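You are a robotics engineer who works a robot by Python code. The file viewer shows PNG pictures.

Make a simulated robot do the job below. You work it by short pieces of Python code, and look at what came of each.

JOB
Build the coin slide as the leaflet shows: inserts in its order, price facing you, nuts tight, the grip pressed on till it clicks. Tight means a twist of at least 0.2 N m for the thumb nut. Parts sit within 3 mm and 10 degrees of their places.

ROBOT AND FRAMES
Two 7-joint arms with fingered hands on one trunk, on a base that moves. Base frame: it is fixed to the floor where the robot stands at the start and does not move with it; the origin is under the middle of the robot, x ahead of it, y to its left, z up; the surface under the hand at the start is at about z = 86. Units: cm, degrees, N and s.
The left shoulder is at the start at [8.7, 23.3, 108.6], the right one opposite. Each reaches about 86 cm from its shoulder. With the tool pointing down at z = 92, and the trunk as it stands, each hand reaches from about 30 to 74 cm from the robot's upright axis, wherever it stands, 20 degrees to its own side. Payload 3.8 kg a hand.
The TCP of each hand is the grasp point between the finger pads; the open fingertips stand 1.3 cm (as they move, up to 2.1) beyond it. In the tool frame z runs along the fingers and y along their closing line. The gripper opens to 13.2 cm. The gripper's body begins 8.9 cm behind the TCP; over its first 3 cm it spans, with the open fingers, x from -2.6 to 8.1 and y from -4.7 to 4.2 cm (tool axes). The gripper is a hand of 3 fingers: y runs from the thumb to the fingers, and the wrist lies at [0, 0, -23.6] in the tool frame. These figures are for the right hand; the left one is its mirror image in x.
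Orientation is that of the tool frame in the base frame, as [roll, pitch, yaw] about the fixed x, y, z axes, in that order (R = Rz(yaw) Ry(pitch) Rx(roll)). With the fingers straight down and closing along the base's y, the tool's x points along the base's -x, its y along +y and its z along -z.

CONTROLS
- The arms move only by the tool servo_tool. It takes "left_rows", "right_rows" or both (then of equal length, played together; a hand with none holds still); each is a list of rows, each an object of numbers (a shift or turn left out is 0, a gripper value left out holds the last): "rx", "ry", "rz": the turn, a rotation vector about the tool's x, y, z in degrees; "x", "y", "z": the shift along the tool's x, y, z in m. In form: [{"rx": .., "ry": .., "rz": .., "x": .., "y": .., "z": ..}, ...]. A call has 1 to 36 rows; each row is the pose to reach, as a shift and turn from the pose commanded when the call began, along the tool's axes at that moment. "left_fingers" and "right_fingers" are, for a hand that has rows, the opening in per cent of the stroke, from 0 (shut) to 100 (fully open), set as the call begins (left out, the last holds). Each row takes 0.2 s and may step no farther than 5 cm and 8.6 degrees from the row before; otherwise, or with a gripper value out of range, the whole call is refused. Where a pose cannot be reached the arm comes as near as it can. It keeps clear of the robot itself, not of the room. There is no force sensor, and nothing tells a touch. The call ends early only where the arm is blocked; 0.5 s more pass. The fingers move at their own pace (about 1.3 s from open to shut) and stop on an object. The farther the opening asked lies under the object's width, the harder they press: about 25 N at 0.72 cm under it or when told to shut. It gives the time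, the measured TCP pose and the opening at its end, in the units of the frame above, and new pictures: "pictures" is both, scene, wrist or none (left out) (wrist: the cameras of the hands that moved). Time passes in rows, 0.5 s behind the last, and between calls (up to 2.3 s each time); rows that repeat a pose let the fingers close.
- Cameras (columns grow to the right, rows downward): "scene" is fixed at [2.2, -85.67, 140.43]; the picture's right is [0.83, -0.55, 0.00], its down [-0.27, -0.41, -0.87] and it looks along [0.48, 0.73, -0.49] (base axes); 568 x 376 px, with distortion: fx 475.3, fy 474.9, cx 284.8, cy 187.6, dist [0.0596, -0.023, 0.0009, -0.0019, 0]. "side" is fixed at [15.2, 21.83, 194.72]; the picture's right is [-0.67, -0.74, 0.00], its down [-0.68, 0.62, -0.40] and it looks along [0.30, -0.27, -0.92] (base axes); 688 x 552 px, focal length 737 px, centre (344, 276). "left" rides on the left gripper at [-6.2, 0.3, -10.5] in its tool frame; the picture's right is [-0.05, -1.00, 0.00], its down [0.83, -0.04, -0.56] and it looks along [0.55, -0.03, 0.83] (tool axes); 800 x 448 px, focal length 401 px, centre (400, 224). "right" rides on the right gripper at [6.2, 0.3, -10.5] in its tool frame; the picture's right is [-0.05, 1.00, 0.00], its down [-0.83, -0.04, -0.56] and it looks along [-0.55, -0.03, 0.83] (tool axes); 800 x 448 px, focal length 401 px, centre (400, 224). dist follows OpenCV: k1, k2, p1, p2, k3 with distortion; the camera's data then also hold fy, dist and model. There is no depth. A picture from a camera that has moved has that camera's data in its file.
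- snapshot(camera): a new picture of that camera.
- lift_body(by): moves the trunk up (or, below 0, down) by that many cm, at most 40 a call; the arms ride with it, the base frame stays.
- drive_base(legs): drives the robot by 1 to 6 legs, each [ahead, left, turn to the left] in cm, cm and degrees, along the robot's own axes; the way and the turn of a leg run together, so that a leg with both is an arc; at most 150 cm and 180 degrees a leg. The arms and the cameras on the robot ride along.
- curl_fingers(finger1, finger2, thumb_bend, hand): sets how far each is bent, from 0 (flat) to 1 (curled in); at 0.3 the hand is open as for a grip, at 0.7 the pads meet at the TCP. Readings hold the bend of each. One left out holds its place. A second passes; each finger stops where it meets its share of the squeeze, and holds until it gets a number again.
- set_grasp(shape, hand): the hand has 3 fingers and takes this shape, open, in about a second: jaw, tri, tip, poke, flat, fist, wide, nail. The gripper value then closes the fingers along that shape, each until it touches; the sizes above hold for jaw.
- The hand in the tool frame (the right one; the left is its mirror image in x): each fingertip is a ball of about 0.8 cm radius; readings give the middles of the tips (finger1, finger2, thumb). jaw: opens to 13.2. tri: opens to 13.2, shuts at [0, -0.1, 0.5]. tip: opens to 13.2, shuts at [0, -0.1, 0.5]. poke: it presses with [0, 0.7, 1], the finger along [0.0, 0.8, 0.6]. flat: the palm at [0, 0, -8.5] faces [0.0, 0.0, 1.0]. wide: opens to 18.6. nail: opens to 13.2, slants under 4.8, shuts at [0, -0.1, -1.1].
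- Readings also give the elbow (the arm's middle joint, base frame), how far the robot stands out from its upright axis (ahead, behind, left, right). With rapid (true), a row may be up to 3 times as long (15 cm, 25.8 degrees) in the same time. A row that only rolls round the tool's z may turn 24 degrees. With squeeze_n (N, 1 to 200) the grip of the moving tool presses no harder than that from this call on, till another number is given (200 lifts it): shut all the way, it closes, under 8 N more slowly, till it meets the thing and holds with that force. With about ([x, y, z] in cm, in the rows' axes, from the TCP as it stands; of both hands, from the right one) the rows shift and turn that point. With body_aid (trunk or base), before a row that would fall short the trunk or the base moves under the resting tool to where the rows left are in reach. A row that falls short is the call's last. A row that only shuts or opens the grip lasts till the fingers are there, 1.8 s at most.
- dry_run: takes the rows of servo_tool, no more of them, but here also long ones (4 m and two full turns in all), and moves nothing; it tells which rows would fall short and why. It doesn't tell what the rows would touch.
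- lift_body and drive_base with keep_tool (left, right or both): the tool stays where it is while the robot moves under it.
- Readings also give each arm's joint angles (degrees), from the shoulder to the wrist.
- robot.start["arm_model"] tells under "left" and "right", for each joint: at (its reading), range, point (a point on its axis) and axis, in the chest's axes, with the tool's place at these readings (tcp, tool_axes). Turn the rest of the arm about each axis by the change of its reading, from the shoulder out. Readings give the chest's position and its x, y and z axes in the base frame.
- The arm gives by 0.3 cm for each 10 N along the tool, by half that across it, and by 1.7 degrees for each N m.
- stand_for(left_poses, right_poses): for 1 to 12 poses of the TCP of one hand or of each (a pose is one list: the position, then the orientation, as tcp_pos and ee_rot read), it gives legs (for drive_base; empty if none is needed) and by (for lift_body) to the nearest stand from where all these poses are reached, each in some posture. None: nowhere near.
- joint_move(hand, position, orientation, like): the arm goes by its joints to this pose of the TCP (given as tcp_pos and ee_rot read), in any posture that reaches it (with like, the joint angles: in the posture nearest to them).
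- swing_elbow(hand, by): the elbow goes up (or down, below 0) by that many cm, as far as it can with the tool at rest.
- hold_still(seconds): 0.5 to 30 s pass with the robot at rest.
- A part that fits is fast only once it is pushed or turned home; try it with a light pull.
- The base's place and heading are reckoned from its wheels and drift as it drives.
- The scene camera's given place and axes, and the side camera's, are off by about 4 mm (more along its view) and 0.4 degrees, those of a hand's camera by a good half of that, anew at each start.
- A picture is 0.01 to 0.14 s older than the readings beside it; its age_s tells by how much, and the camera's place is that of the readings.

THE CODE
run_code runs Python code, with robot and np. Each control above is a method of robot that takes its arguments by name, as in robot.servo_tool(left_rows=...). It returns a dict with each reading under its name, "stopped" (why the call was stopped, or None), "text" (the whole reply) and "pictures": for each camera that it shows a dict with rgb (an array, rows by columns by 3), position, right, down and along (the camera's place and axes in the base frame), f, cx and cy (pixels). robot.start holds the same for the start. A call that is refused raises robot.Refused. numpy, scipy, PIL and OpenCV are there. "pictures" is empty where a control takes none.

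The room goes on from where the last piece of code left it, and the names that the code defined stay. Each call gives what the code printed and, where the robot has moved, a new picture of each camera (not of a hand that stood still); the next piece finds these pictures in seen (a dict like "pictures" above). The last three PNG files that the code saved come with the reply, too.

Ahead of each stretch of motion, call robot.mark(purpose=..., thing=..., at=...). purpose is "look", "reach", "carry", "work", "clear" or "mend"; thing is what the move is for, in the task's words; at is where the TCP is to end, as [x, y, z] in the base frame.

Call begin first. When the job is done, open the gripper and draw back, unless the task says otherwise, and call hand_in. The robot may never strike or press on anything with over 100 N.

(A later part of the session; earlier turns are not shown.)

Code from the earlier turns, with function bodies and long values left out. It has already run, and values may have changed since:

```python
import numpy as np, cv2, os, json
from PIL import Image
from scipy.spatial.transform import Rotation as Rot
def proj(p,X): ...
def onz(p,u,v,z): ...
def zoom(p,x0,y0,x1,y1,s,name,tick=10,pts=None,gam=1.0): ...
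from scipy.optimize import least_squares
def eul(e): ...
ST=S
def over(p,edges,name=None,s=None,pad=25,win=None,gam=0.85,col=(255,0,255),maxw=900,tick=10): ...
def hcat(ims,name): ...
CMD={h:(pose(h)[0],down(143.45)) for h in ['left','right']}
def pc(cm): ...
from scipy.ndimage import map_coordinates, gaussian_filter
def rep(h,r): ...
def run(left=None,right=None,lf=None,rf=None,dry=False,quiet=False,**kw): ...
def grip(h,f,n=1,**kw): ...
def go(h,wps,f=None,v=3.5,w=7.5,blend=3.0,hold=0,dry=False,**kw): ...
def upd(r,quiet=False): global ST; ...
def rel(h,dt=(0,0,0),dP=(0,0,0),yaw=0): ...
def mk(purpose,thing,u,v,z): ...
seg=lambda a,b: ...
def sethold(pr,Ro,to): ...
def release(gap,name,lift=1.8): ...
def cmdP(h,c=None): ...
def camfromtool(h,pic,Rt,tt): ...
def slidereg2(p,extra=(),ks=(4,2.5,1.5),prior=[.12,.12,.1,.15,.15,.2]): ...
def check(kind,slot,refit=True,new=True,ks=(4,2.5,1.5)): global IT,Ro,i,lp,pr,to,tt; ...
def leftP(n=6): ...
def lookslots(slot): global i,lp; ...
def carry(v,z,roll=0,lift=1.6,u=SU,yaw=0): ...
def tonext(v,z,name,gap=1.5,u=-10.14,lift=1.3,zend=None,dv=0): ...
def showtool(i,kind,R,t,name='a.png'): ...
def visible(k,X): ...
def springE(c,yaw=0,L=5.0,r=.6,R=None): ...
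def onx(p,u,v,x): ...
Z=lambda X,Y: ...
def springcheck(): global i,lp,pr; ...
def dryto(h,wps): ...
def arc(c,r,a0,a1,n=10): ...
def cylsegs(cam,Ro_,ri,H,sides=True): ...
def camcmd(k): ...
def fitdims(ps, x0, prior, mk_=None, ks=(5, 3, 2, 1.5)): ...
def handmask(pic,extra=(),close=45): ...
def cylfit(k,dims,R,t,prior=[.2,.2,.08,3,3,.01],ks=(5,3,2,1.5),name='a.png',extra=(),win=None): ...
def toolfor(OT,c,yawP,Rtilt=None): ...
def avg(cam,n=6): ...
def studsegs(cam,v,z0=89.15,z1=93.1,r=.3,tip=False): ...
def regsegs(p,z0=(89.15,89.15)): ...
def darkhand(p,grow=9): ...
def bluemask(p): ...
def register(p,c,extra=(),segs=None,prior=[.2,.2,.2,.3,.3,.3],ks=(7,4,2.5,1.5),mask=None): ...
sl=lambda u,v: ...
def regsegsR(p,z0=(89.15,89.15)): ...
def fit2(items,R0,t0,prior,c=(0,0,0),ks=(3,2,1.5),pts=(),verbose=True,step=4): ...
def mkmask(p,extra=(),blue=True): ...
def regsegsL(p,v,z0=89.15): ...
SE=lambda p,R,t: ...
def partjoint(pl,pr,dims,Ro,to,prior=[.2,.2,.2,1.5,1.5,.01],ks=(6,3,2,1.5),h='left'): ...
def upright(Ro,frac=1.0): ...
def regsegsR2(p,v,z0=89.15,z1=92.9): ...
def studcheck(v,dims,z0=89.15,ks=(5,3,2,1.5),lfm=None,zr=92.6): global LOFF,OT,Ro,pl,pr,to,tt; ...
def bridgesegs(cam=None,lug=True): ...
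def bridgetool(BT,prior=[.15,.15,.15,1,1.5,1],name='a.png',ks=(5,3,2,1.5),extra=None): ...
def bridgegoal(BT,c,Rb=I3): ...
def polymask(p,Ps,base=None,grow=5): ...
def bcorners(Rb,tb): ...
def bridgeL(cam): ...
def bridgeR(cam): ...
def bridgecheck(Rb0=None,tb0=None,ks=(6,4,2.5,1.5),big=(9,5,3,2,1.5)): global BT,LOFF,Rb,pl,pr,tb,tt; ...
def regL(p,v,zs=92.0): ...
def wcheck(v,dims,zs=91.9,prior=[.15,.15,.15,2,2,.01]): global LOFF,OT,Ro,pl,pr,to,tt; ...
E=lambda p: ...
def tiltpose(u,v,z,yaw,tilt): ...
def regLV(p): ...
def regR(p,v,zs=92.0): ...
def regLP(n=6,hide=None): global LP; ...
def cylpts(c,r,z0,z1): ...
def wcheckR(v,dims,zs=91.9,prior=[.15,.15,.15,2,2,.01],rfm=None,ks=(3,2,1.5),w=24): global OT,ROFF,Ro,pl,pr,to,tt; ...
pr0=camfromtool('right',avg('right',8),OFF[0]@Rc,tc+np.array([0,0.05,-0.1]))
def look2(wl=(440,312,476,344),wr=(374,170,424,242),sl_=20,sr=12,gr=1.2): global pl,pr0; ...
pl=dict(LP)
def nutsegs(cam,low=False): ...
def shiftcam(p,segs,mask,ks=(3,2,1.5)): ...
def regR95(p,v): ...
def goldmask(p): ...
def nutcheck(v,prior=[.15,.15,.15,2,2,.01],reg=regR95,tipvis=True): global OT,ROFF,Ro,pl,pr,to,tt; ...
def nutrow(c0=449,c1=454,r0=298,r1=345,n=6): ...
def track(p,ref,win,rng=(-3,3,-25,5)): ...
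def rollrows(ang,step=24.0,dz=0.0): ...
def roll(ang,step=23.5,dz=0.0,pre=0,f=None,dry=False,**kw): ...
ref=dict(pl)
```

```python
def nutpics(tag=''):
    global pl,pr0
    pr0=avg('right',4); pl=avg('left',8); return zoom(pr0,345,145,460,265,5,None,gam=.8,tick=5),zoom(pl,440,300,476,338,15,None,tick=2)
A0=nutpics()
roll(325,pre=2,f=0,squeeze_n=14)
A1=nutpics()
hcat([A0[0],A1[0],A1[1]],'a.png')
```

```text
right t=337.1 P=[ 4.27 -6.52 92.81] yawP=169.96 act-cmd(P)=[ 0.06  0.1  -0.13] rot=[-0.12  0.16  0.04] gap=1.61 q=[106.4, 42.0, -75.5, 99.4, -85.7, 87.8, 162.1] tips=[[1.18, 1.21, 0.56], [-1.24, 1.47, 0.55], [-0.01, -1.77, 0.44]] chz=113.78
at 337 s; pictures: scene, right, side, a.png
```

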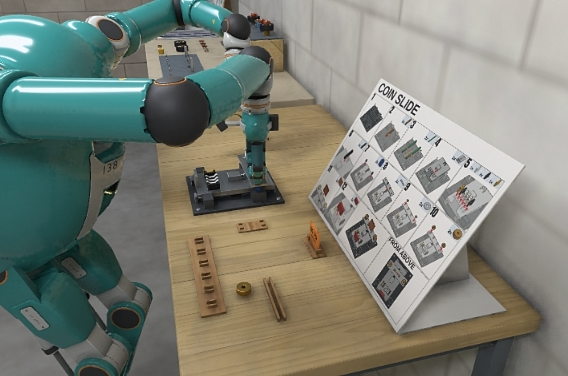

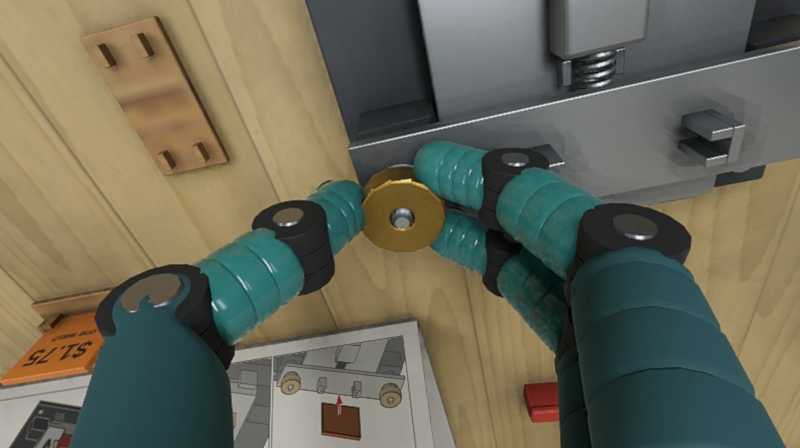

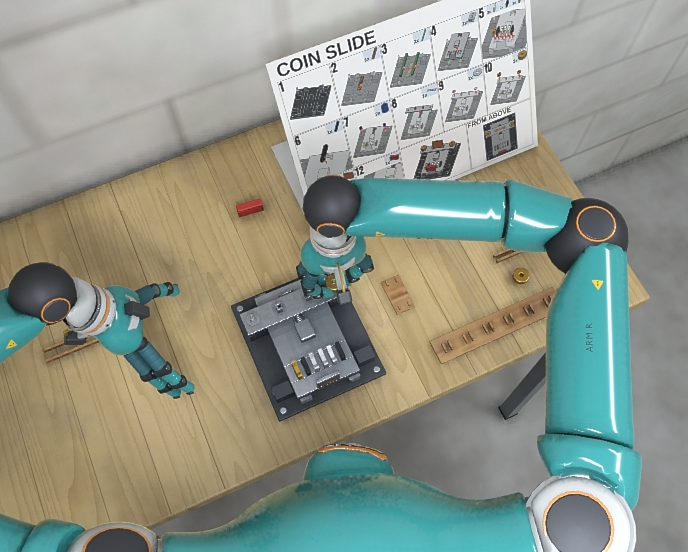

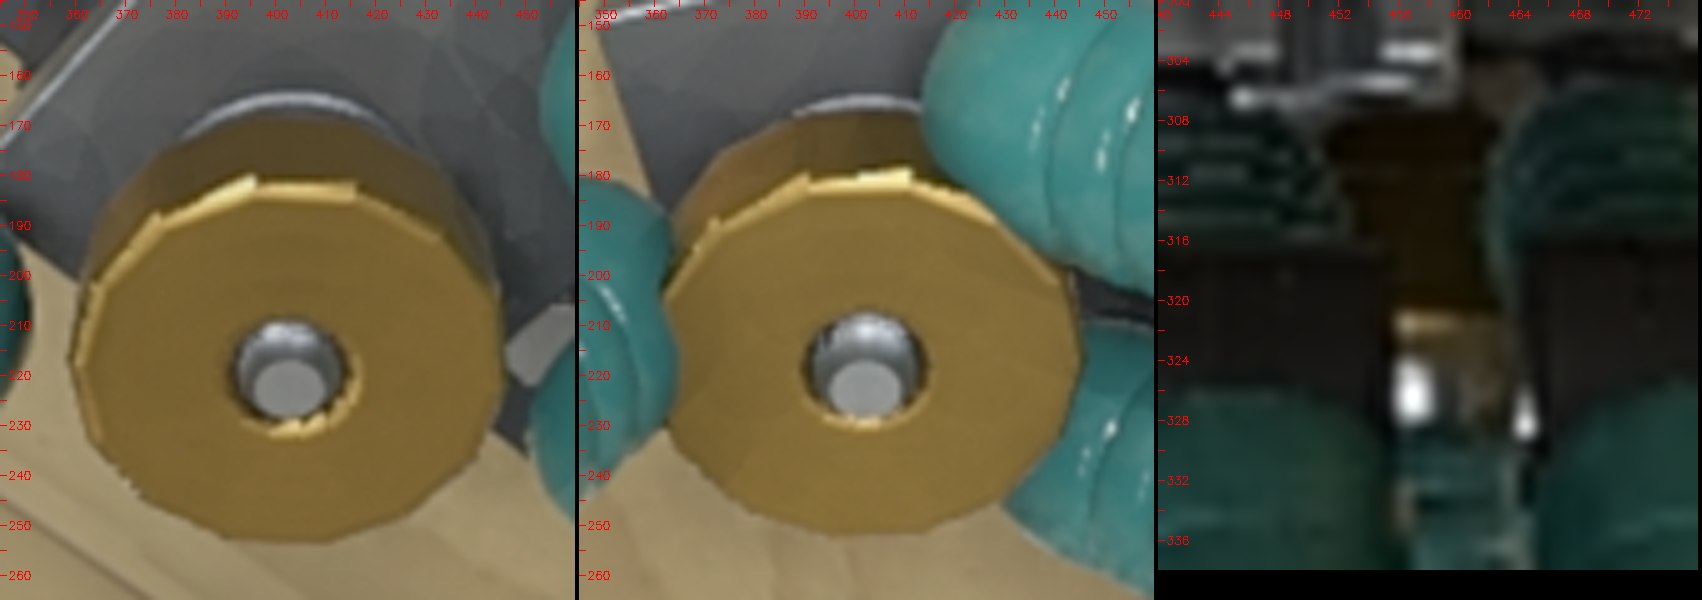

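```python
def stroke(ang=325,sq=14,step=23.5):
    roll(-ang,pre=1,f=pc(3.1)); A0=nutpics()
    roll(ang,step=step,pre=2,f=0,squeeze_n=sq); A1=nutpics()
    hcat([A0[0],A1[0],A0[1],A1[1]],'a.png')
stroke()
```

```text
right t=342.3 P=[ 4.26 -6.55 92.83] yawP=134.86 act-cmd(P)=[ 0.06  0.08 -0.11] rot=[ 0.02 -0.07  0.14] gap=2.99 q=[102.3, 40.7, -70.2, 99.2, -89.1, 92.1, -162.7] tips=[[1.2, 2.33, 0.5], [-1.22, 2.37, 0.58], [0.02, -2.48, 0.47]] chz=113.91
right t=346.8 P=[ 4.34 -6.57 92.88] yawP=169.63 act-cmd(P)=[ 0.14  0.05 -0.06] rot=[0.02 0.04 0.37] gap=1.35 q=[106.6, 42.0, -75.9, 99.3, -85.8, 87.6, 162.3] tips=[[1.2, 1.41, 0.53], [-1.2, 1.56, 0.6], [-0.03, -1.75, 0.41]] chz=113.87
at 347 s; pictures: scene, side
```

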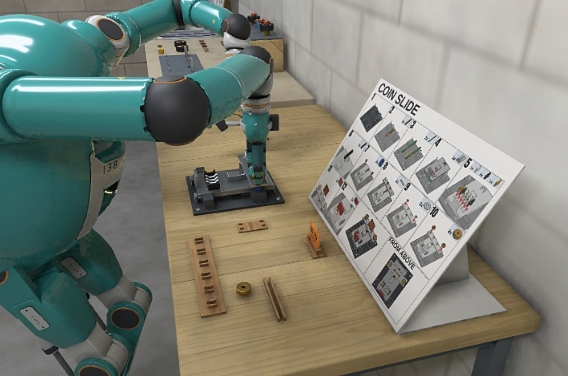

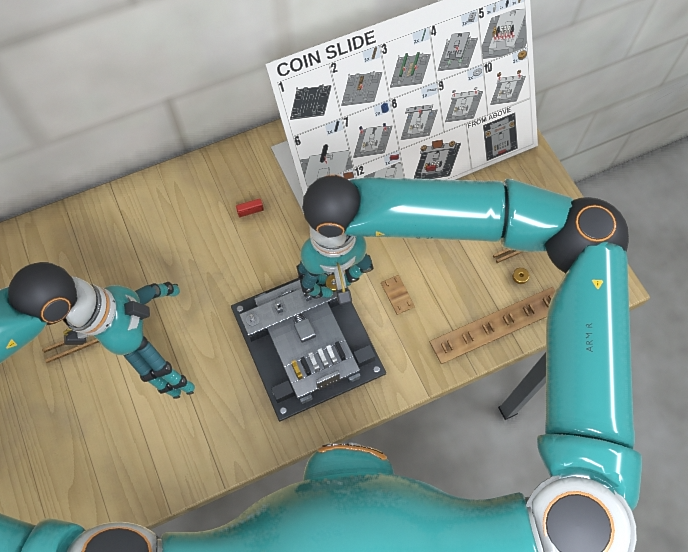

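```python
im=np.array(Image.open('a.png')); print(im.shape)
Image.fromarray(im[:,:1158]).save('b.png'); Image.fromarray(im[:,1158:]).save('c.png')
def stroke(ang=325,sq=14,step=23.5):
    roll(-ang,pre=1,f=pc(3.1)); A0=nutpics()
    roll(ang,step=step,pre=2,f=0,squeeze_n=sq); A1=nutpics()
    hcat([A0[0],A1[0]],'a.png'); hcat([A0[1],A1[1]],'b.png')
```

```text
(600, 2246, 3)
at 347 s; pictures: b.png, c.png
```

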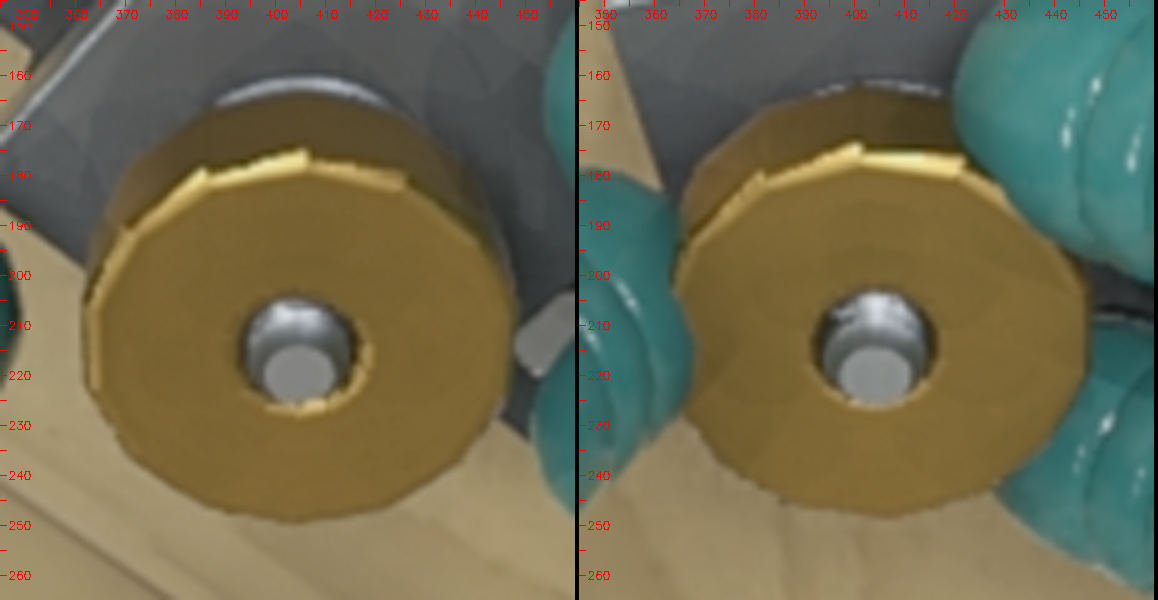

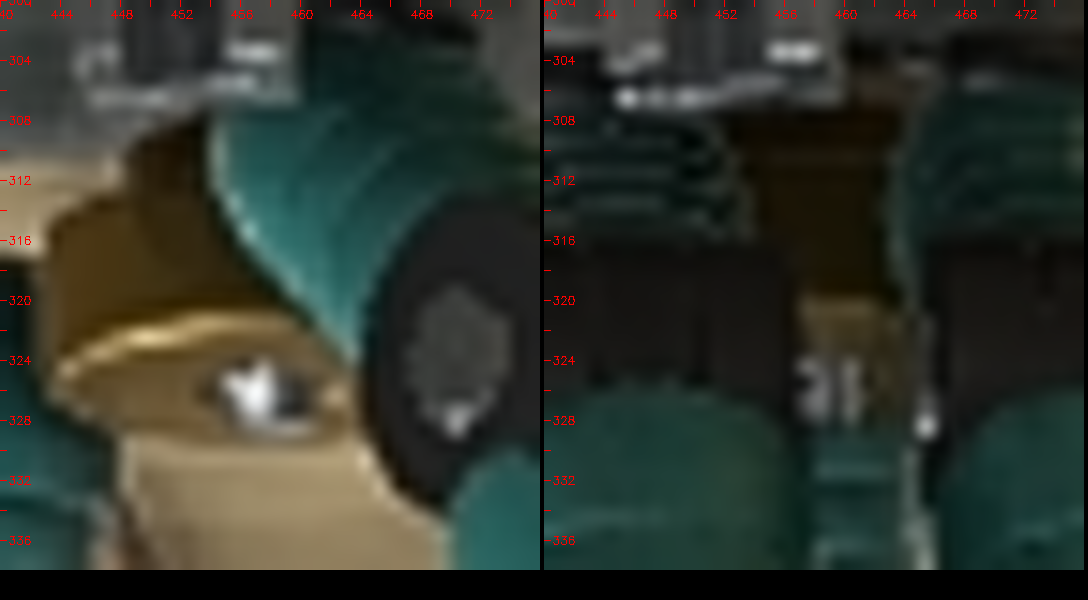

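```python
stroke()
```

```text
right t=351.5 P=[ 4.32 -6.57 92.94] yawP=135.00 act-cmd(P)=[0.12 0.05 0.  ] rot=[-0.3  -0.03 -0.  ] gap=3.0 q=[103.2, 41.2, -71.0, 99.5, -88.5, 91.2, -162.8] tips=[[1.17, 2.24, 0.44], [-1.27, 2.44, 0.47], [0.04, -2.52, 0.36]] chz=113.93
right t=355.9 P=[ 4.25 -6.68 92.86] yawP=169.64 act-cmd(P)=[ 0.05 -0.05 -0.08] rot=[0.22 0.14 0.36] gap=1.47 q=[106.5, 41.7, -76.0, 99.0, -85.7, 87.7, 162.1] tips=[[1.16, 1.33, 0.49], [-1.18, 1.46, 0.55], [0.06, -1.68, 0.36]] chz=113.92
at 356 s; pictures: scene, side, a.png, b.png
```

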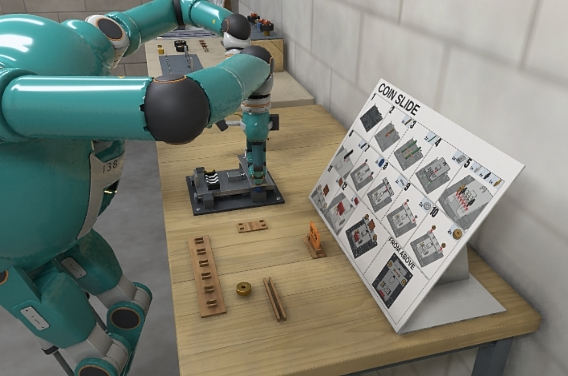

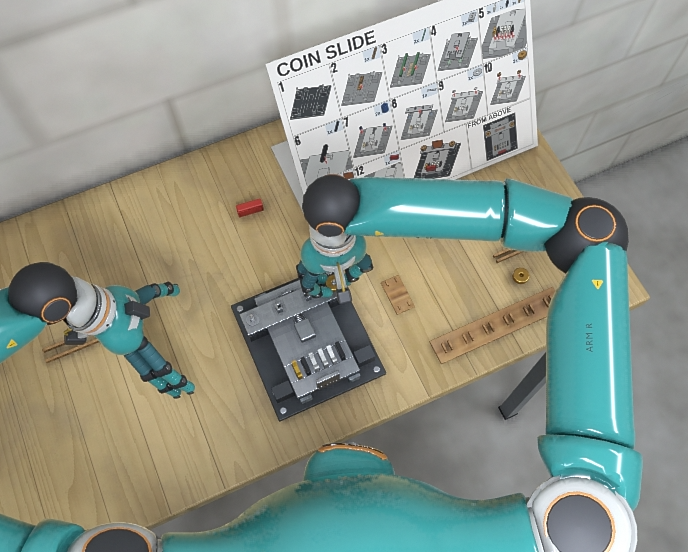

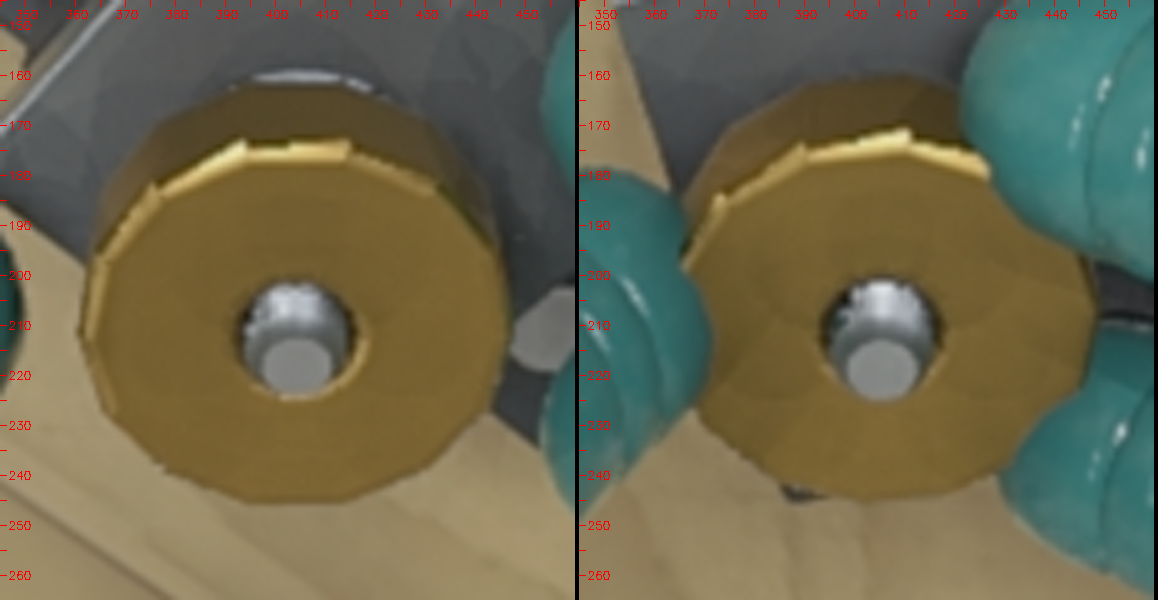

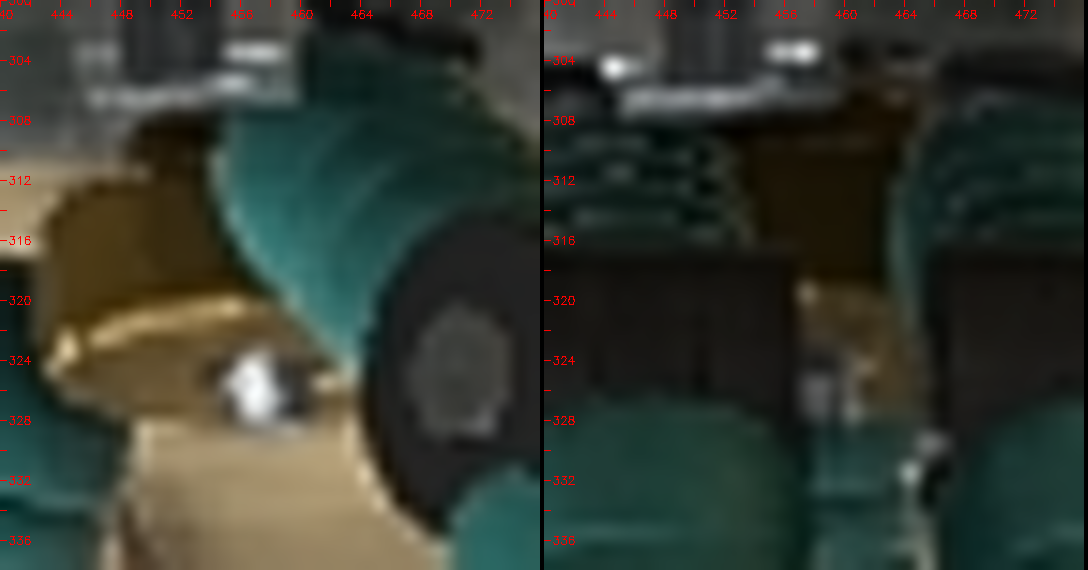

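```python
stroke()
```

```text
right t=360.6 P=[ 4.22 -6.54 92.97] yawP=134.83 act-cmd(P)=[0.02 0.08 0.03] rot=[-0.24  0.11  0.17] gap=3.19 q=[102.1, 40.8, -70.2, 99.2, -89.0, 91.9, -162.9] tips=[[1.21, 2.33, 0.5], [-1.16, 2.29, 0.51], [0.03, -2.42, 0.37]] chz=113.91
right t=365.1 P=[ 3.77 -6.53 92.85] yawP=170.37 act-cmd(P)=[-0.44  0.09 -0.09] rot=[-0.    0.47 -0.37] gap=1.49 q=[106.5, 42.2, -75.7, 99.8, -85.3, 87.8, 162.0] tips=[[1.26, 0.69, 0.28], [-1.18, 1.8, 0.54], [-0.02, -1.66, 0.5]] chz=113.88
at 365 s; pictures: scene, right, side, a.png, b.png
```

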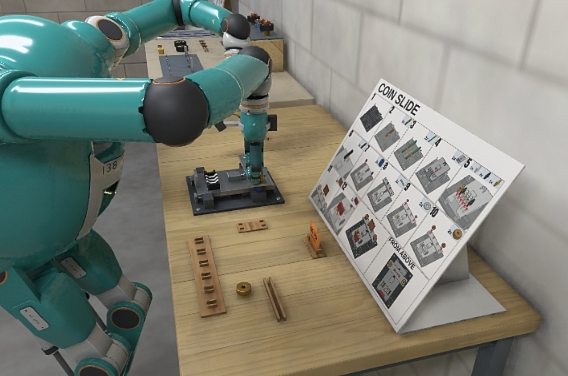

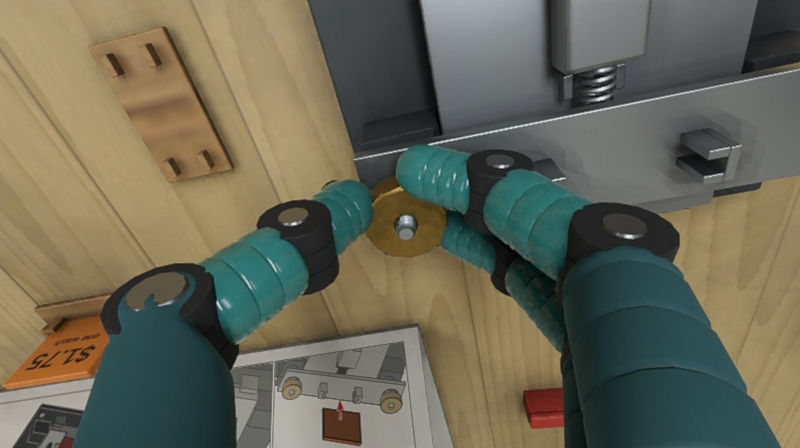

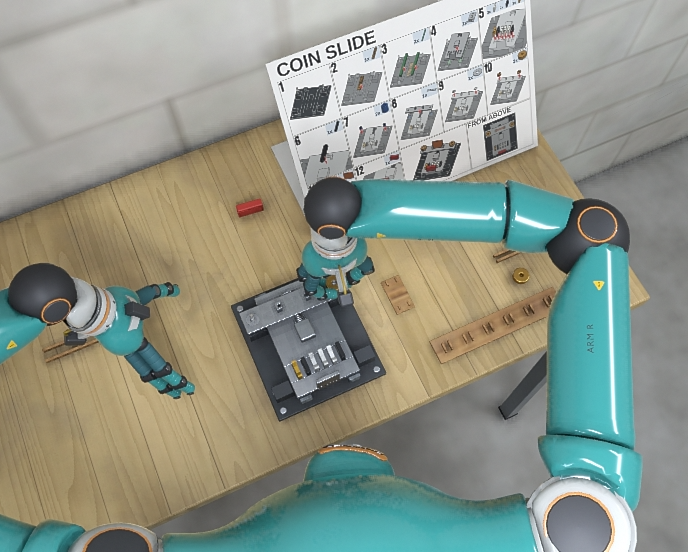

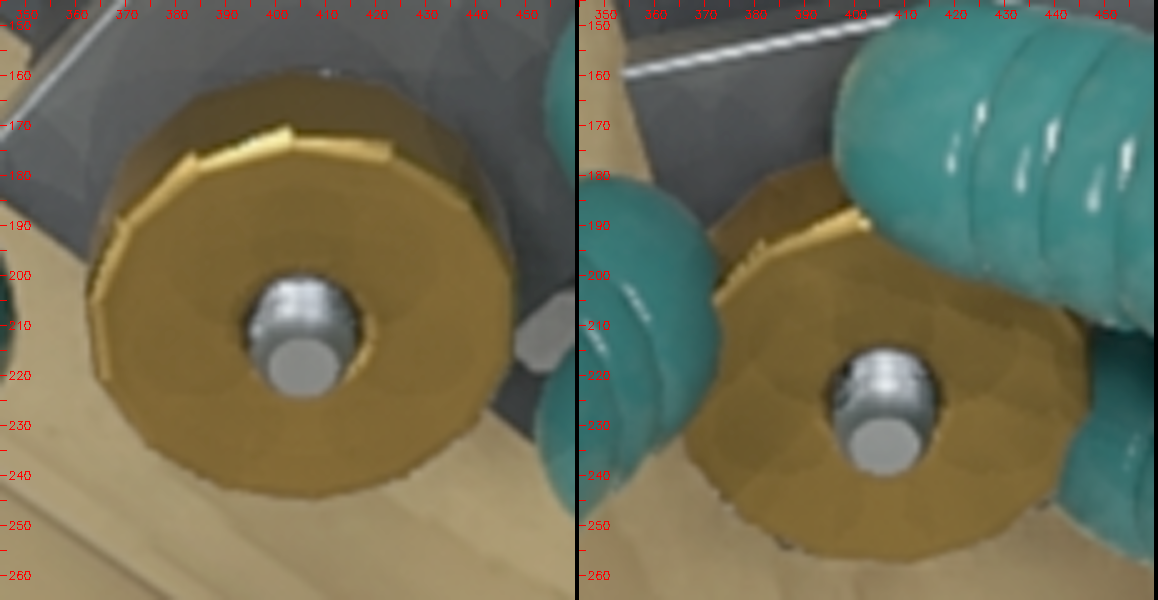

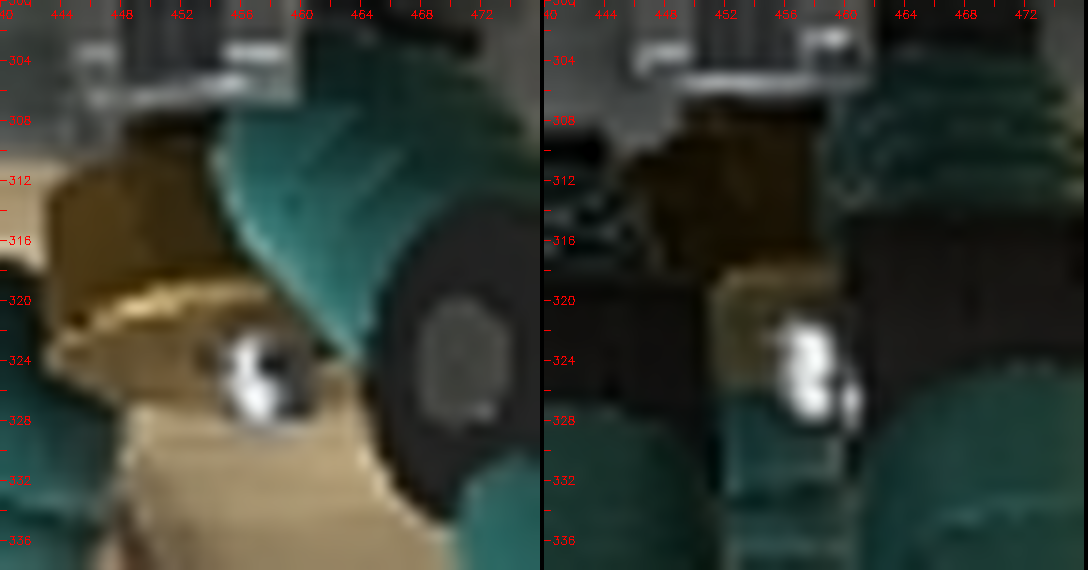

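```python
def nutangle(v,ztop=92.7,name=None,pic=None,Rt=None):
    Rc,tc=cmdP('right'); p=camfromtool('right',pic or avg('right',5),Rc,tc+np.array([0.08,0.05,-0.07]))
    g=gaussian_filter(p['rgb'].astype(float),(.5,.5,0)); gold=(g[...,0]-g[...,2])/(g[...,0]+g[...,2]+1)
    from scipy.ndimage import map_coordinates
    hm=handmask(p,close=3)
    c=np.array([4.5,v,ztop-0.08]); cam=p['position']-c; a0=np.arctan2(cam[1],cam[0])
    for it in range(3):
        A=[];Rr=[]
        for a in a0+np.pi+np.radians(np.arange(-85,85.1,1.5)):
            rs=np.arange(0.95,1.65,0.01); uv=proj(p,c+rs[:,None]*[np.cos(a),np.sin(a),0]); 
            if hm[uv[:,1].astype(int),uv[:,0].astype(int)].any(): continue
            pr_=gaussian_filter(map_coordinates(gold,[uv[:,1]-.5,uv[:,0]-.5],order=1),2); d=-np.gradient(pr_); i=d.argmax(); A.append(a); Rr.append(rs[i])
        A=np.array(A);Rr=np.array(Rr); M=np.c_[np.ones_like(A),np.cos(A),np.sin(A),np.cos(14*A),np.sin(14*A),np.cos(2*A),np.sin(2*A)]
        x=least_squares(lambda x:np.r_[(M@x-Rr)/.01,(x[0]-1.27)/.02,x[5:]/.02],[1.27,0,0,0,0,0,0],loss='soft_l1').x; c=c+[x[1],x[2],0]
    ph=np.degrees(np.arctan2(x[4],x[3]))/14%(360/14); print('vertex angle %.1f (mod 25.7) amp %.3f n %d'%(ph,np.hypot(x[3],x[4]),len(A)),'c',c)
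    S=[seg(c+1.29*np.array([np.cos(np.radians(ph+k*360/14)),np.sin(np.radians(ph+k*360/14)),0]),c+1.38*np.array([np.cos(np.radians(ph+k*360/14)),np.sin(np.radians(ph+k*360/14)),0])) for k in range(14)]
    return ph,over(p,S,name,win=[335,140,470,275],s=6,gam=.8)
ph_a,ia_=nutangle(-6.6)
roll(-60,pre=1,f=pc(3.1))
ph_b,ib_=nutangle(-6.6)
hcat([ia_,ib_],'a.png')
```

```text
vertex angle 22.9 (mod 25.7) amp 0.014 n 79 c [ 4.89 -6.57 92.62]
right t=367.4 P=[ 4.14 -6.51 93.06] yawP=229.99 act-cmd(P)=[-0.06  0.12  0.12] rot=[ 0.2  -0.09  0.01] gap=3.17 q=[105.3, 41.8, -73.8, 99.8, -86.9, 89.1, 102.3] tips=[[1.16, 2.39, 0.5], [-1.17, 2.49, 0.48], [0.04, -2.53, 0.4]] chz=113.82
vertex angle 21.7 (mod 25.7) amp 0.013 n 101 c [ 4.41 -6.63 92.62]
at 367 s; pictures: scene, right, side, a.png
```

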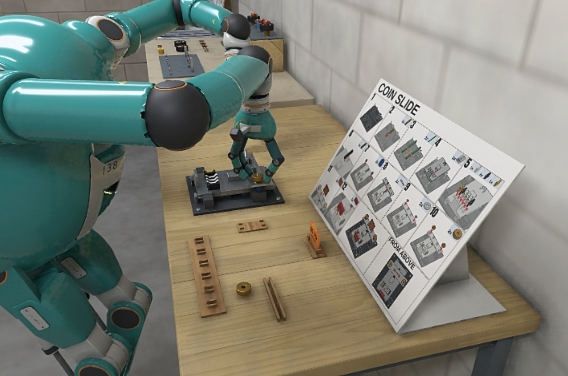

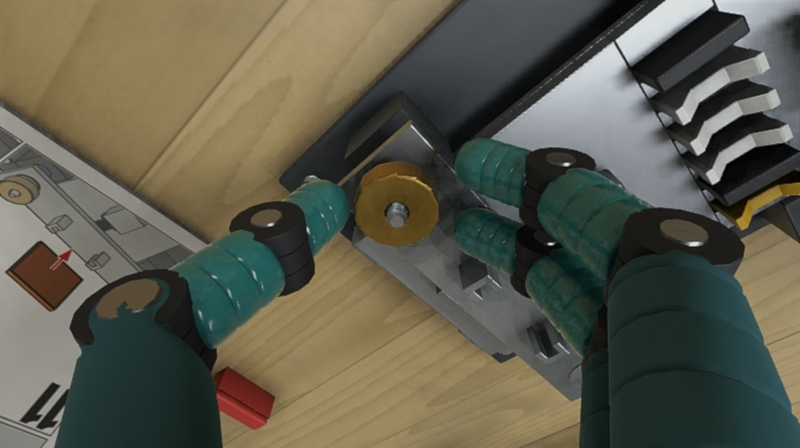

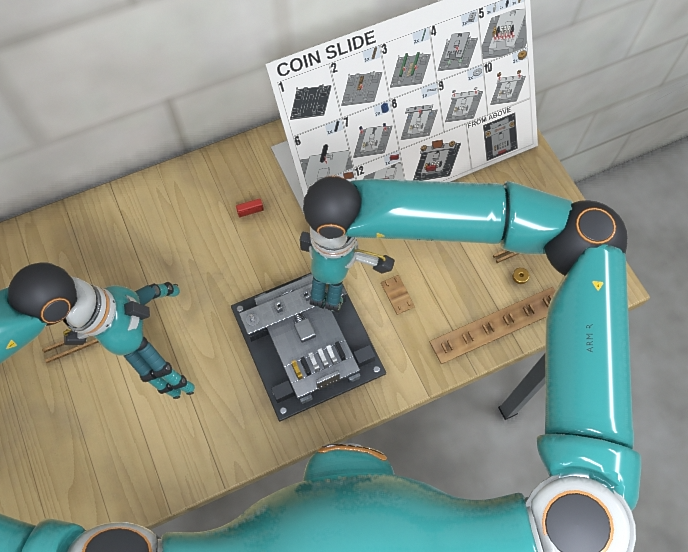

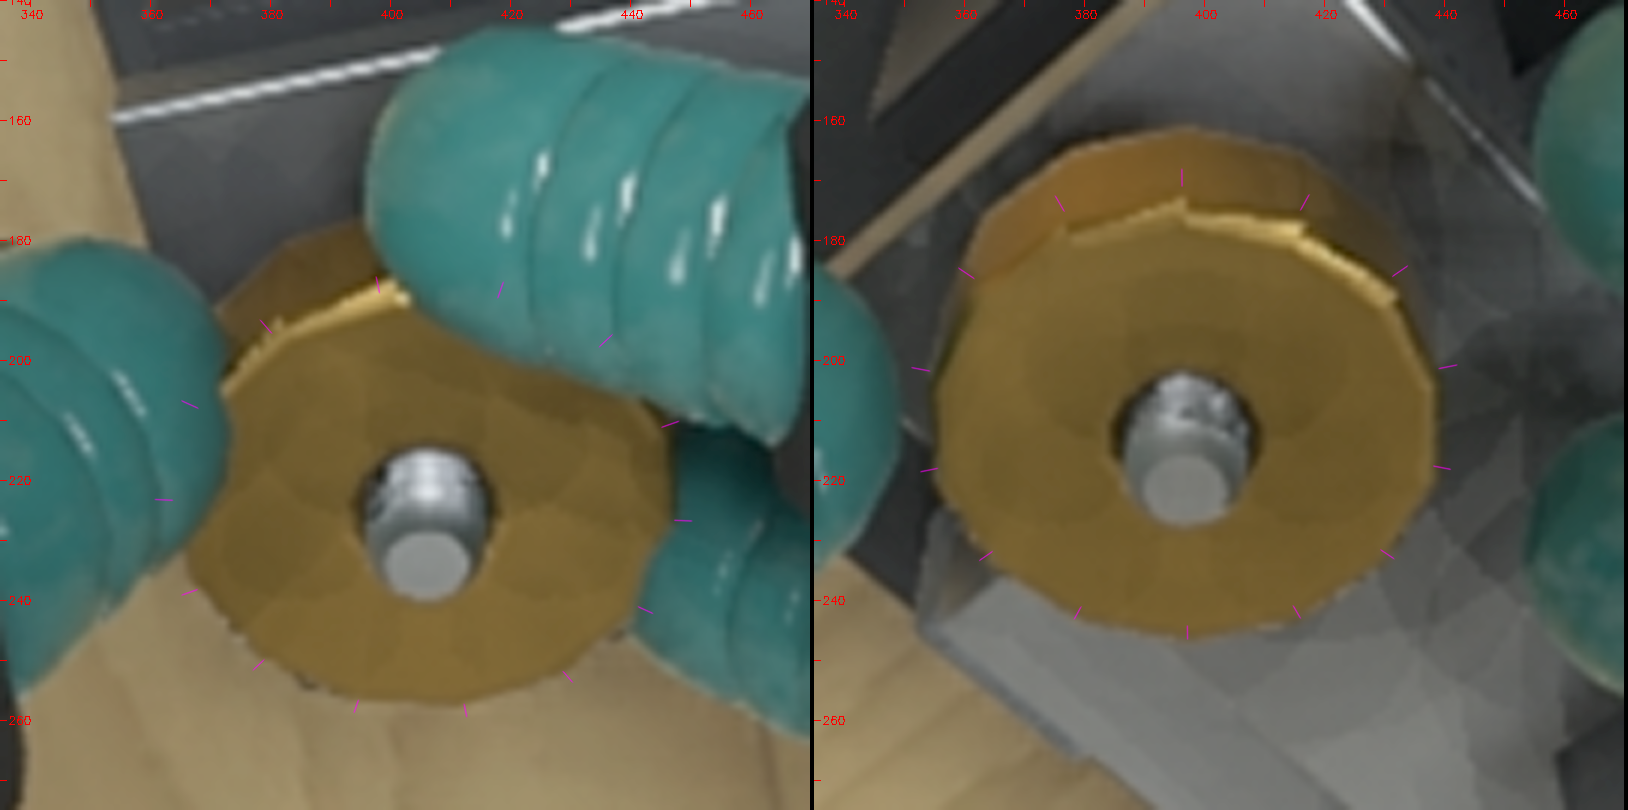

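```python
a=rel('right',dt=(0,-0.15,0.08))
run(right=[a]*4,rf=0,squeeze_n=28)
ph_c,ic_=nutangle(-6.6)
roll(22,step=8)
ph_d,id_=nutangle(-6.6)
hcat([ic_,id_],'a.png')
```

```text
right t=368.7 P=[ 4.36 -6.62 92.92] yawP=229.74 act-cmd(P)=[0.05 0.11 0.06] rot=[ 0.14 -0.09  0.26] gap=1.84 q=[105.2, 41.7, -74.0, 99.3, -87.1, 89.0, 102.3] tips=[[1.19, 1.37, 0.49], [-1.19, 1.56, 0.5], [0.0, -1.74, 0.27]] chz=113.82
vertex angle 22.7 (mod 25.7) amp 0.015 n 63 c [ 4.43 -6.55 92.62]
right t=369.9 P=[ 4.29 -6.69 92.79] yawP=208.29 act-cmd(P)=[-0.03  0.03 -0.07] rot=[-0.14  0.07 -0.29] gap=1.7 q=[105.2, 41.9, -74.1, 99.4, -86.7, 88.9, 123.5] tips=[[1.22, 1.23, 0.37], [-1.19, 1.56, 0.5], [0.0, -1.67, 0.27]] chz=113.82
vertex angle 23.1 (mod 25.7) amp 0.021 n 63 c [ 4.52 -6.46 92.62]
at 370 s; pictures: scene, right, side, a.png
```

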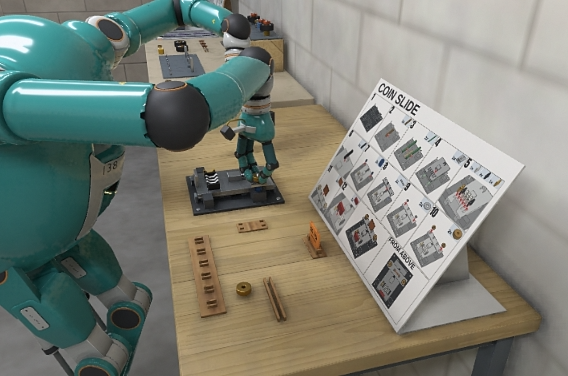

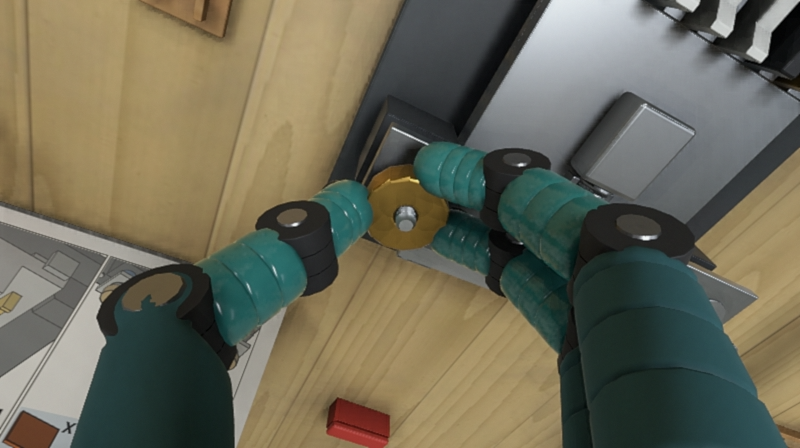

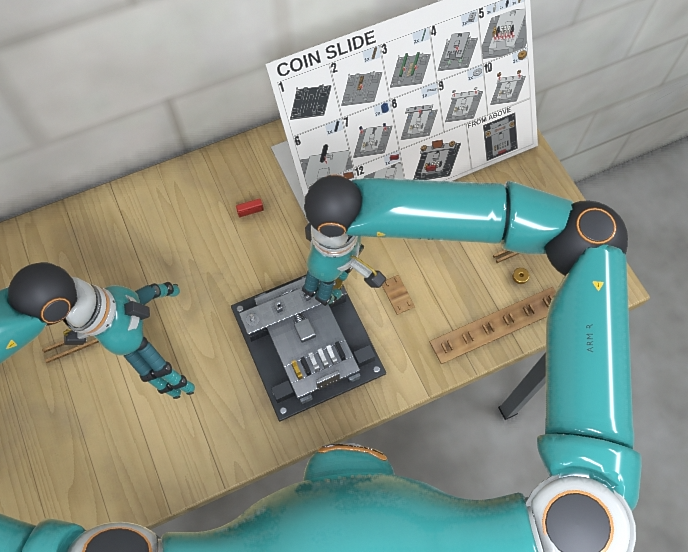

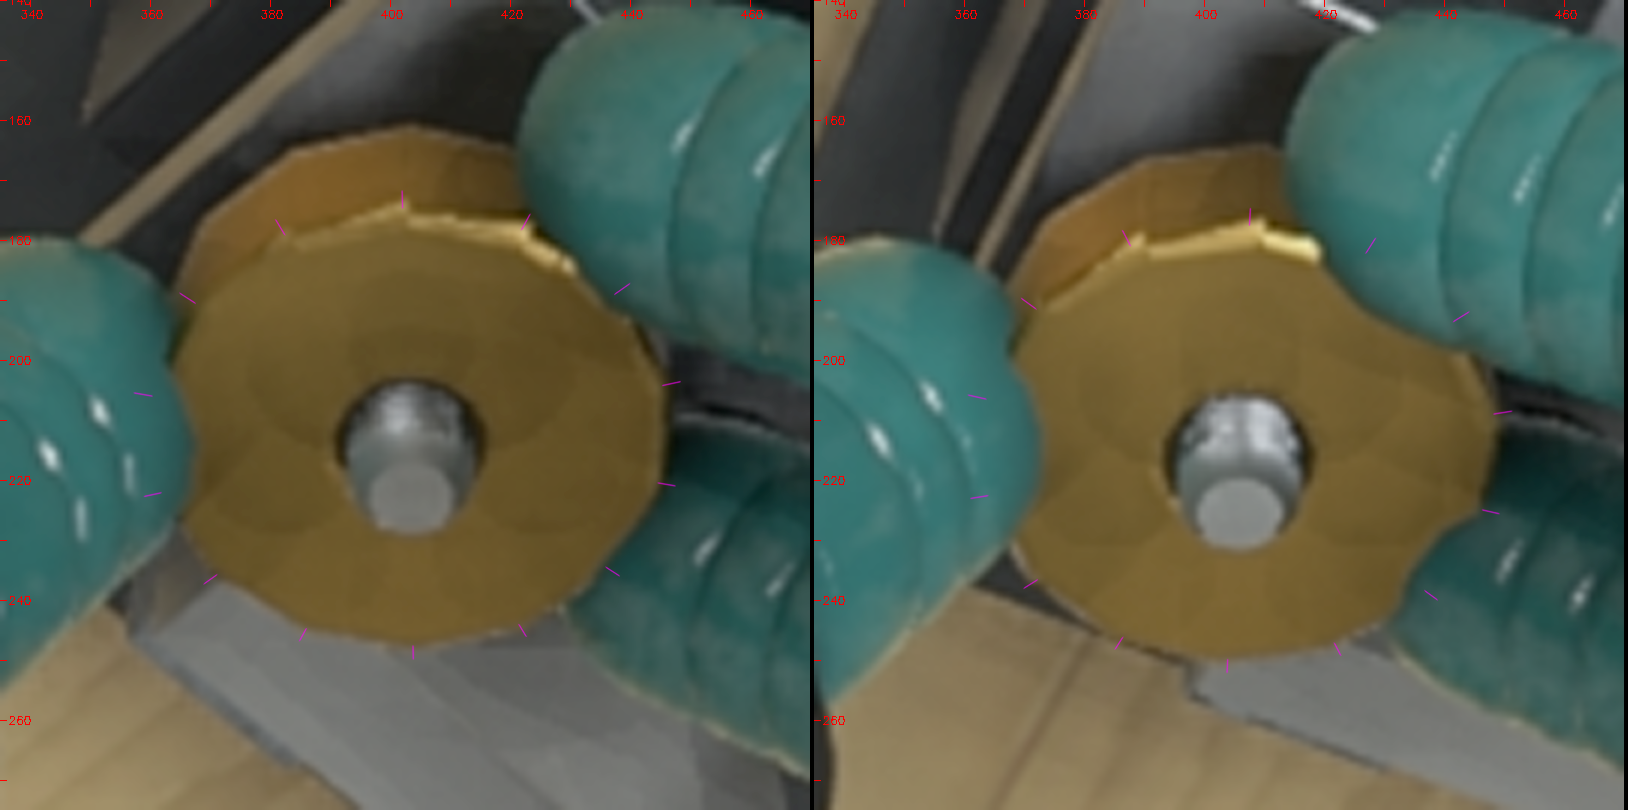

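```python
def camdelta(p0,img1,mask,zplane=85.95):
    g0=cv2.cvtColor(p0['rgb'],cv2.COLOR_RGB2GRAY); g1=cv2.cvtColor(img1,cv2.COLOR_RGB2GRAY)
    f=lambda g:np.clip(128+4*(cv2.GaussianBlur(g.astype(np.float32),(0,0),1)-cv2.GaussianBlur(g.astype(np.float32),(0,0),8)),0,255).astype(np.uint8)
    g0,g1=f(g0),f(g1)
    pts=cv2.goodFeaturesToTrack(g0,300,0.005,8,mask=mask.astype(np.uint8)); q,st,er=cv2.calcOpticalFlowPyrLK(g0,g1,pts,None,winSize=(25,25),maxLevel=2)
    a=pts[st[:,0]==1,0]+.5; b=q[st[:,0]==1,0]+.5; X=np.array([onz(p0,u,v,zplane) for u,v in a]); c=cmdP('right')[1]
    def res(x):
        R=Rot.from_rotvec(np.radians(x[3:])).as_matrix(); return (proj(p0,(X-c-x[:3])@R+c)-b).ravel()
    s=least_squares(res,np.zeros(6),loss='cauchy',f_scale=.3); print('hand moved',np.round(s.x,3).tolist(),'n',len(a),'med',np.median(np.abs(res(s.x))).round(2)); return s.x,a
def tablemask(p):
    m=mkmask(p); hm=cv2.dilate(m.astype(np.uint8),np.ones((45,45),np.uint8))>0
    hm=polymask(p,[(u,v,z) for u in(-10,10) for v in(-8.8,8.8) for z in(86,91)],hm,25)
    yy,xx=np.mgrid[0:448,0:800]; d=np.array(p['along'])+((xx-p['cx'])/p['f'])[...,None]*np.array(p['right'])+((yy-p['cy'])/p['f'])[...,None]*np.array(p['down'])
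    X=p['position']+d*((85.95-p['position'][2])/d[...,2])[...,None]
    return ~hm&(X[...,0]<15)|(~hm&(X[...,0]<38)&(X[...,1]>-5))
Rc,tc=cmdP('right'); p_load=camfromtool('right',avg('right',10),Rc,tc)
print(ST['right_ee_rot'],ST['right_joint angles'])
mk('clear','thumb nut',4.3,-6.7,97)
grip('right',pc(3.3),n=1)
p_free=avg('right',10); print(ST['right_ee_rot'])
x,a=camdelta(p_load,p_free['rgb'],tablemask(p_load))
zoom(p_load,0,0,800,448,1.5,'a.png',tick=0,pts=a)
ph_e,_=nutangle(-6.6)
```

```text
[179.8, 0.0, -170.0] [105.2, 41.9, -74.1, 99.4, -86.7, 88.9, 123.5]
right t=371.4 P=[ 4.34 -6.55 92.92] yawP=207.85 act-cmd(P)=[0.02 0.17 0.06] rot=[-0.21 -0.04  0.15] gap=3.31 q=[105.4, 41.8, -74.0, 99.1, -86.6, 89.0, 123.8] tips=[[1.24, 2.5, 0.53], [-1.21, 2.4, 0.47], [-0.07, -2.55, 0.38]] chz=113.82
[179.9, 0.0, -170.4]
hand moved [0.106, 0.059, 0.13, 0.026, -0.011, -0.441] n 232 med 0.19
vertex angle 22.3 (mod 25.7) amp 0.008 n 101 c [ 4.26 -6.62 92.62]
at 371 s; pictures: scene, right, side, a.png
```

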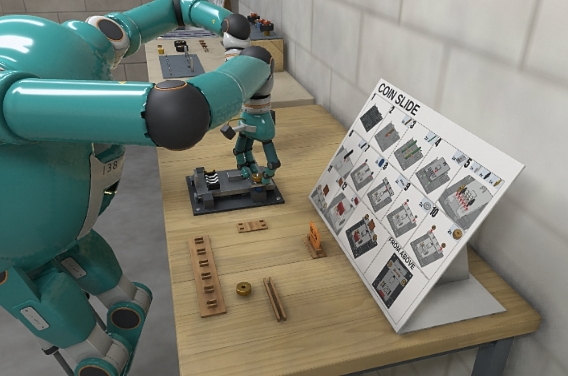

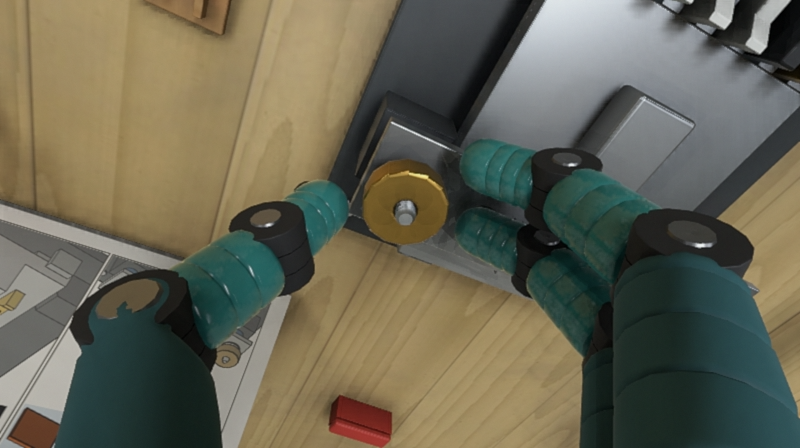

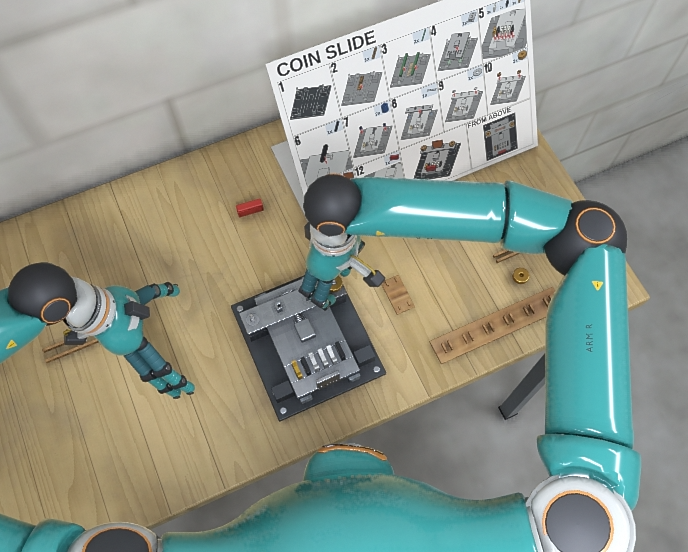

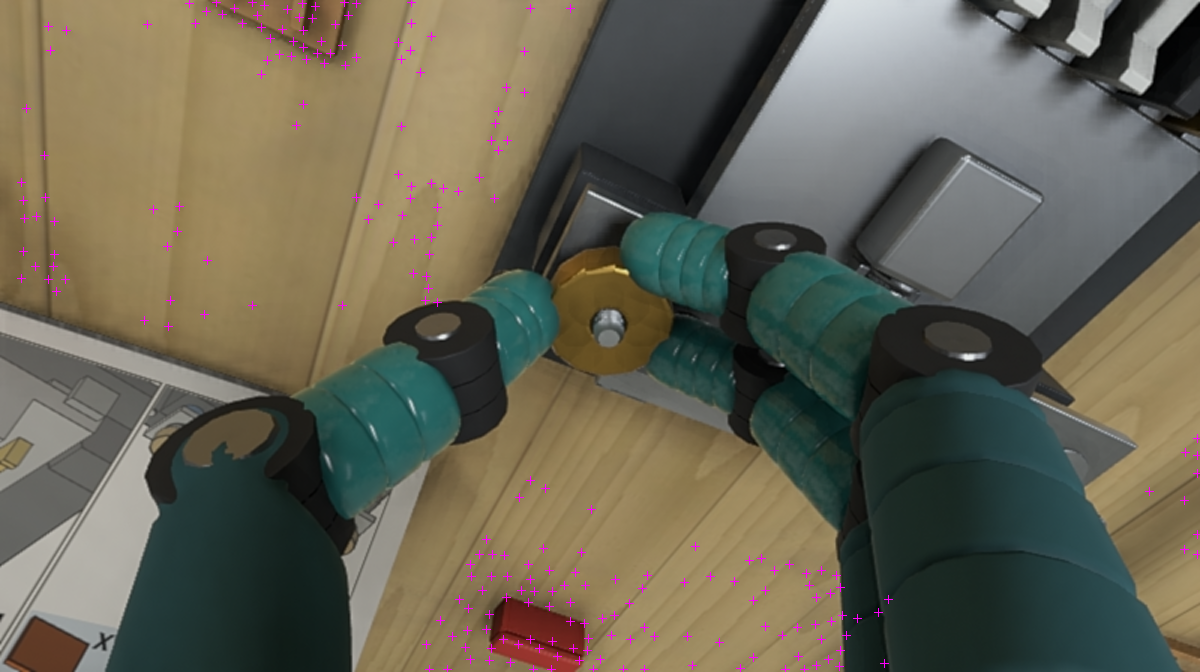

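```python
mk('work','thumb nut',4.3,-6.7,92.75)
a=rel('right',dt=(-0.05,0,0.13))
run(right=[a]*4,rf=0,squeeze_n=40)
print(ST['right_fingertips'])
ph_c,ic_=nutangle(-6.6)
roll(38,step=15)
ph_d,id_=nutangle(-6.6)
hcat([ic_,id_],'a.png')
Rc,tc=cmdP('right'); p_load=camfromtool('right',avg('right',10),Rc,tc); st_load=dict(ST)
```

```text
right t=372.7 P=[ 4.39 -6.61 92.74] yawP=207.95 act-cmd(P)=[0.02 0.08 0.01] rot=[-0.08  0.02  0.05] gap=1.74 q=[105.3, 41.7, -74.1, 99.1, -86.7, 88.9, 123.8] tips=[[1.19, 1.41, 0.46], [-1.18, 1.57, 0.46], [0.08, -1.8, 0.4]] chz=113.82
[[1.19, 1.41, 0.46], [-1.18, 1.57, 0.46], [0.08, -1.8, 0.4]]
vertex angle 24.2 (mod 25.7) amp 0.014 n 63 c [ 4.39 -6.58 92.62]
right t=374.0 P=[ 4.   -6.66 92.61] yawP=170.21 act-cmd(P)=[-0.36  0.04 -0.12] rot=[ 0.18 -0.07 -0.21] gap=1.49 q=[106.3, 42.0, -75.7, 99.7, -86.0, 87.8, 162.0] tips=[[1.25, 1.09, 0.41], [-1.18, 1.57, 0.46], [0.1, -1.73, 0.47]] chz=113.83
vertex angle 4.7 (mod 25.7) amp 0.013 n 71 c [ 4.77 -6.59 92.62]
at 374 s; pictures: scene, right, side, a.png
```

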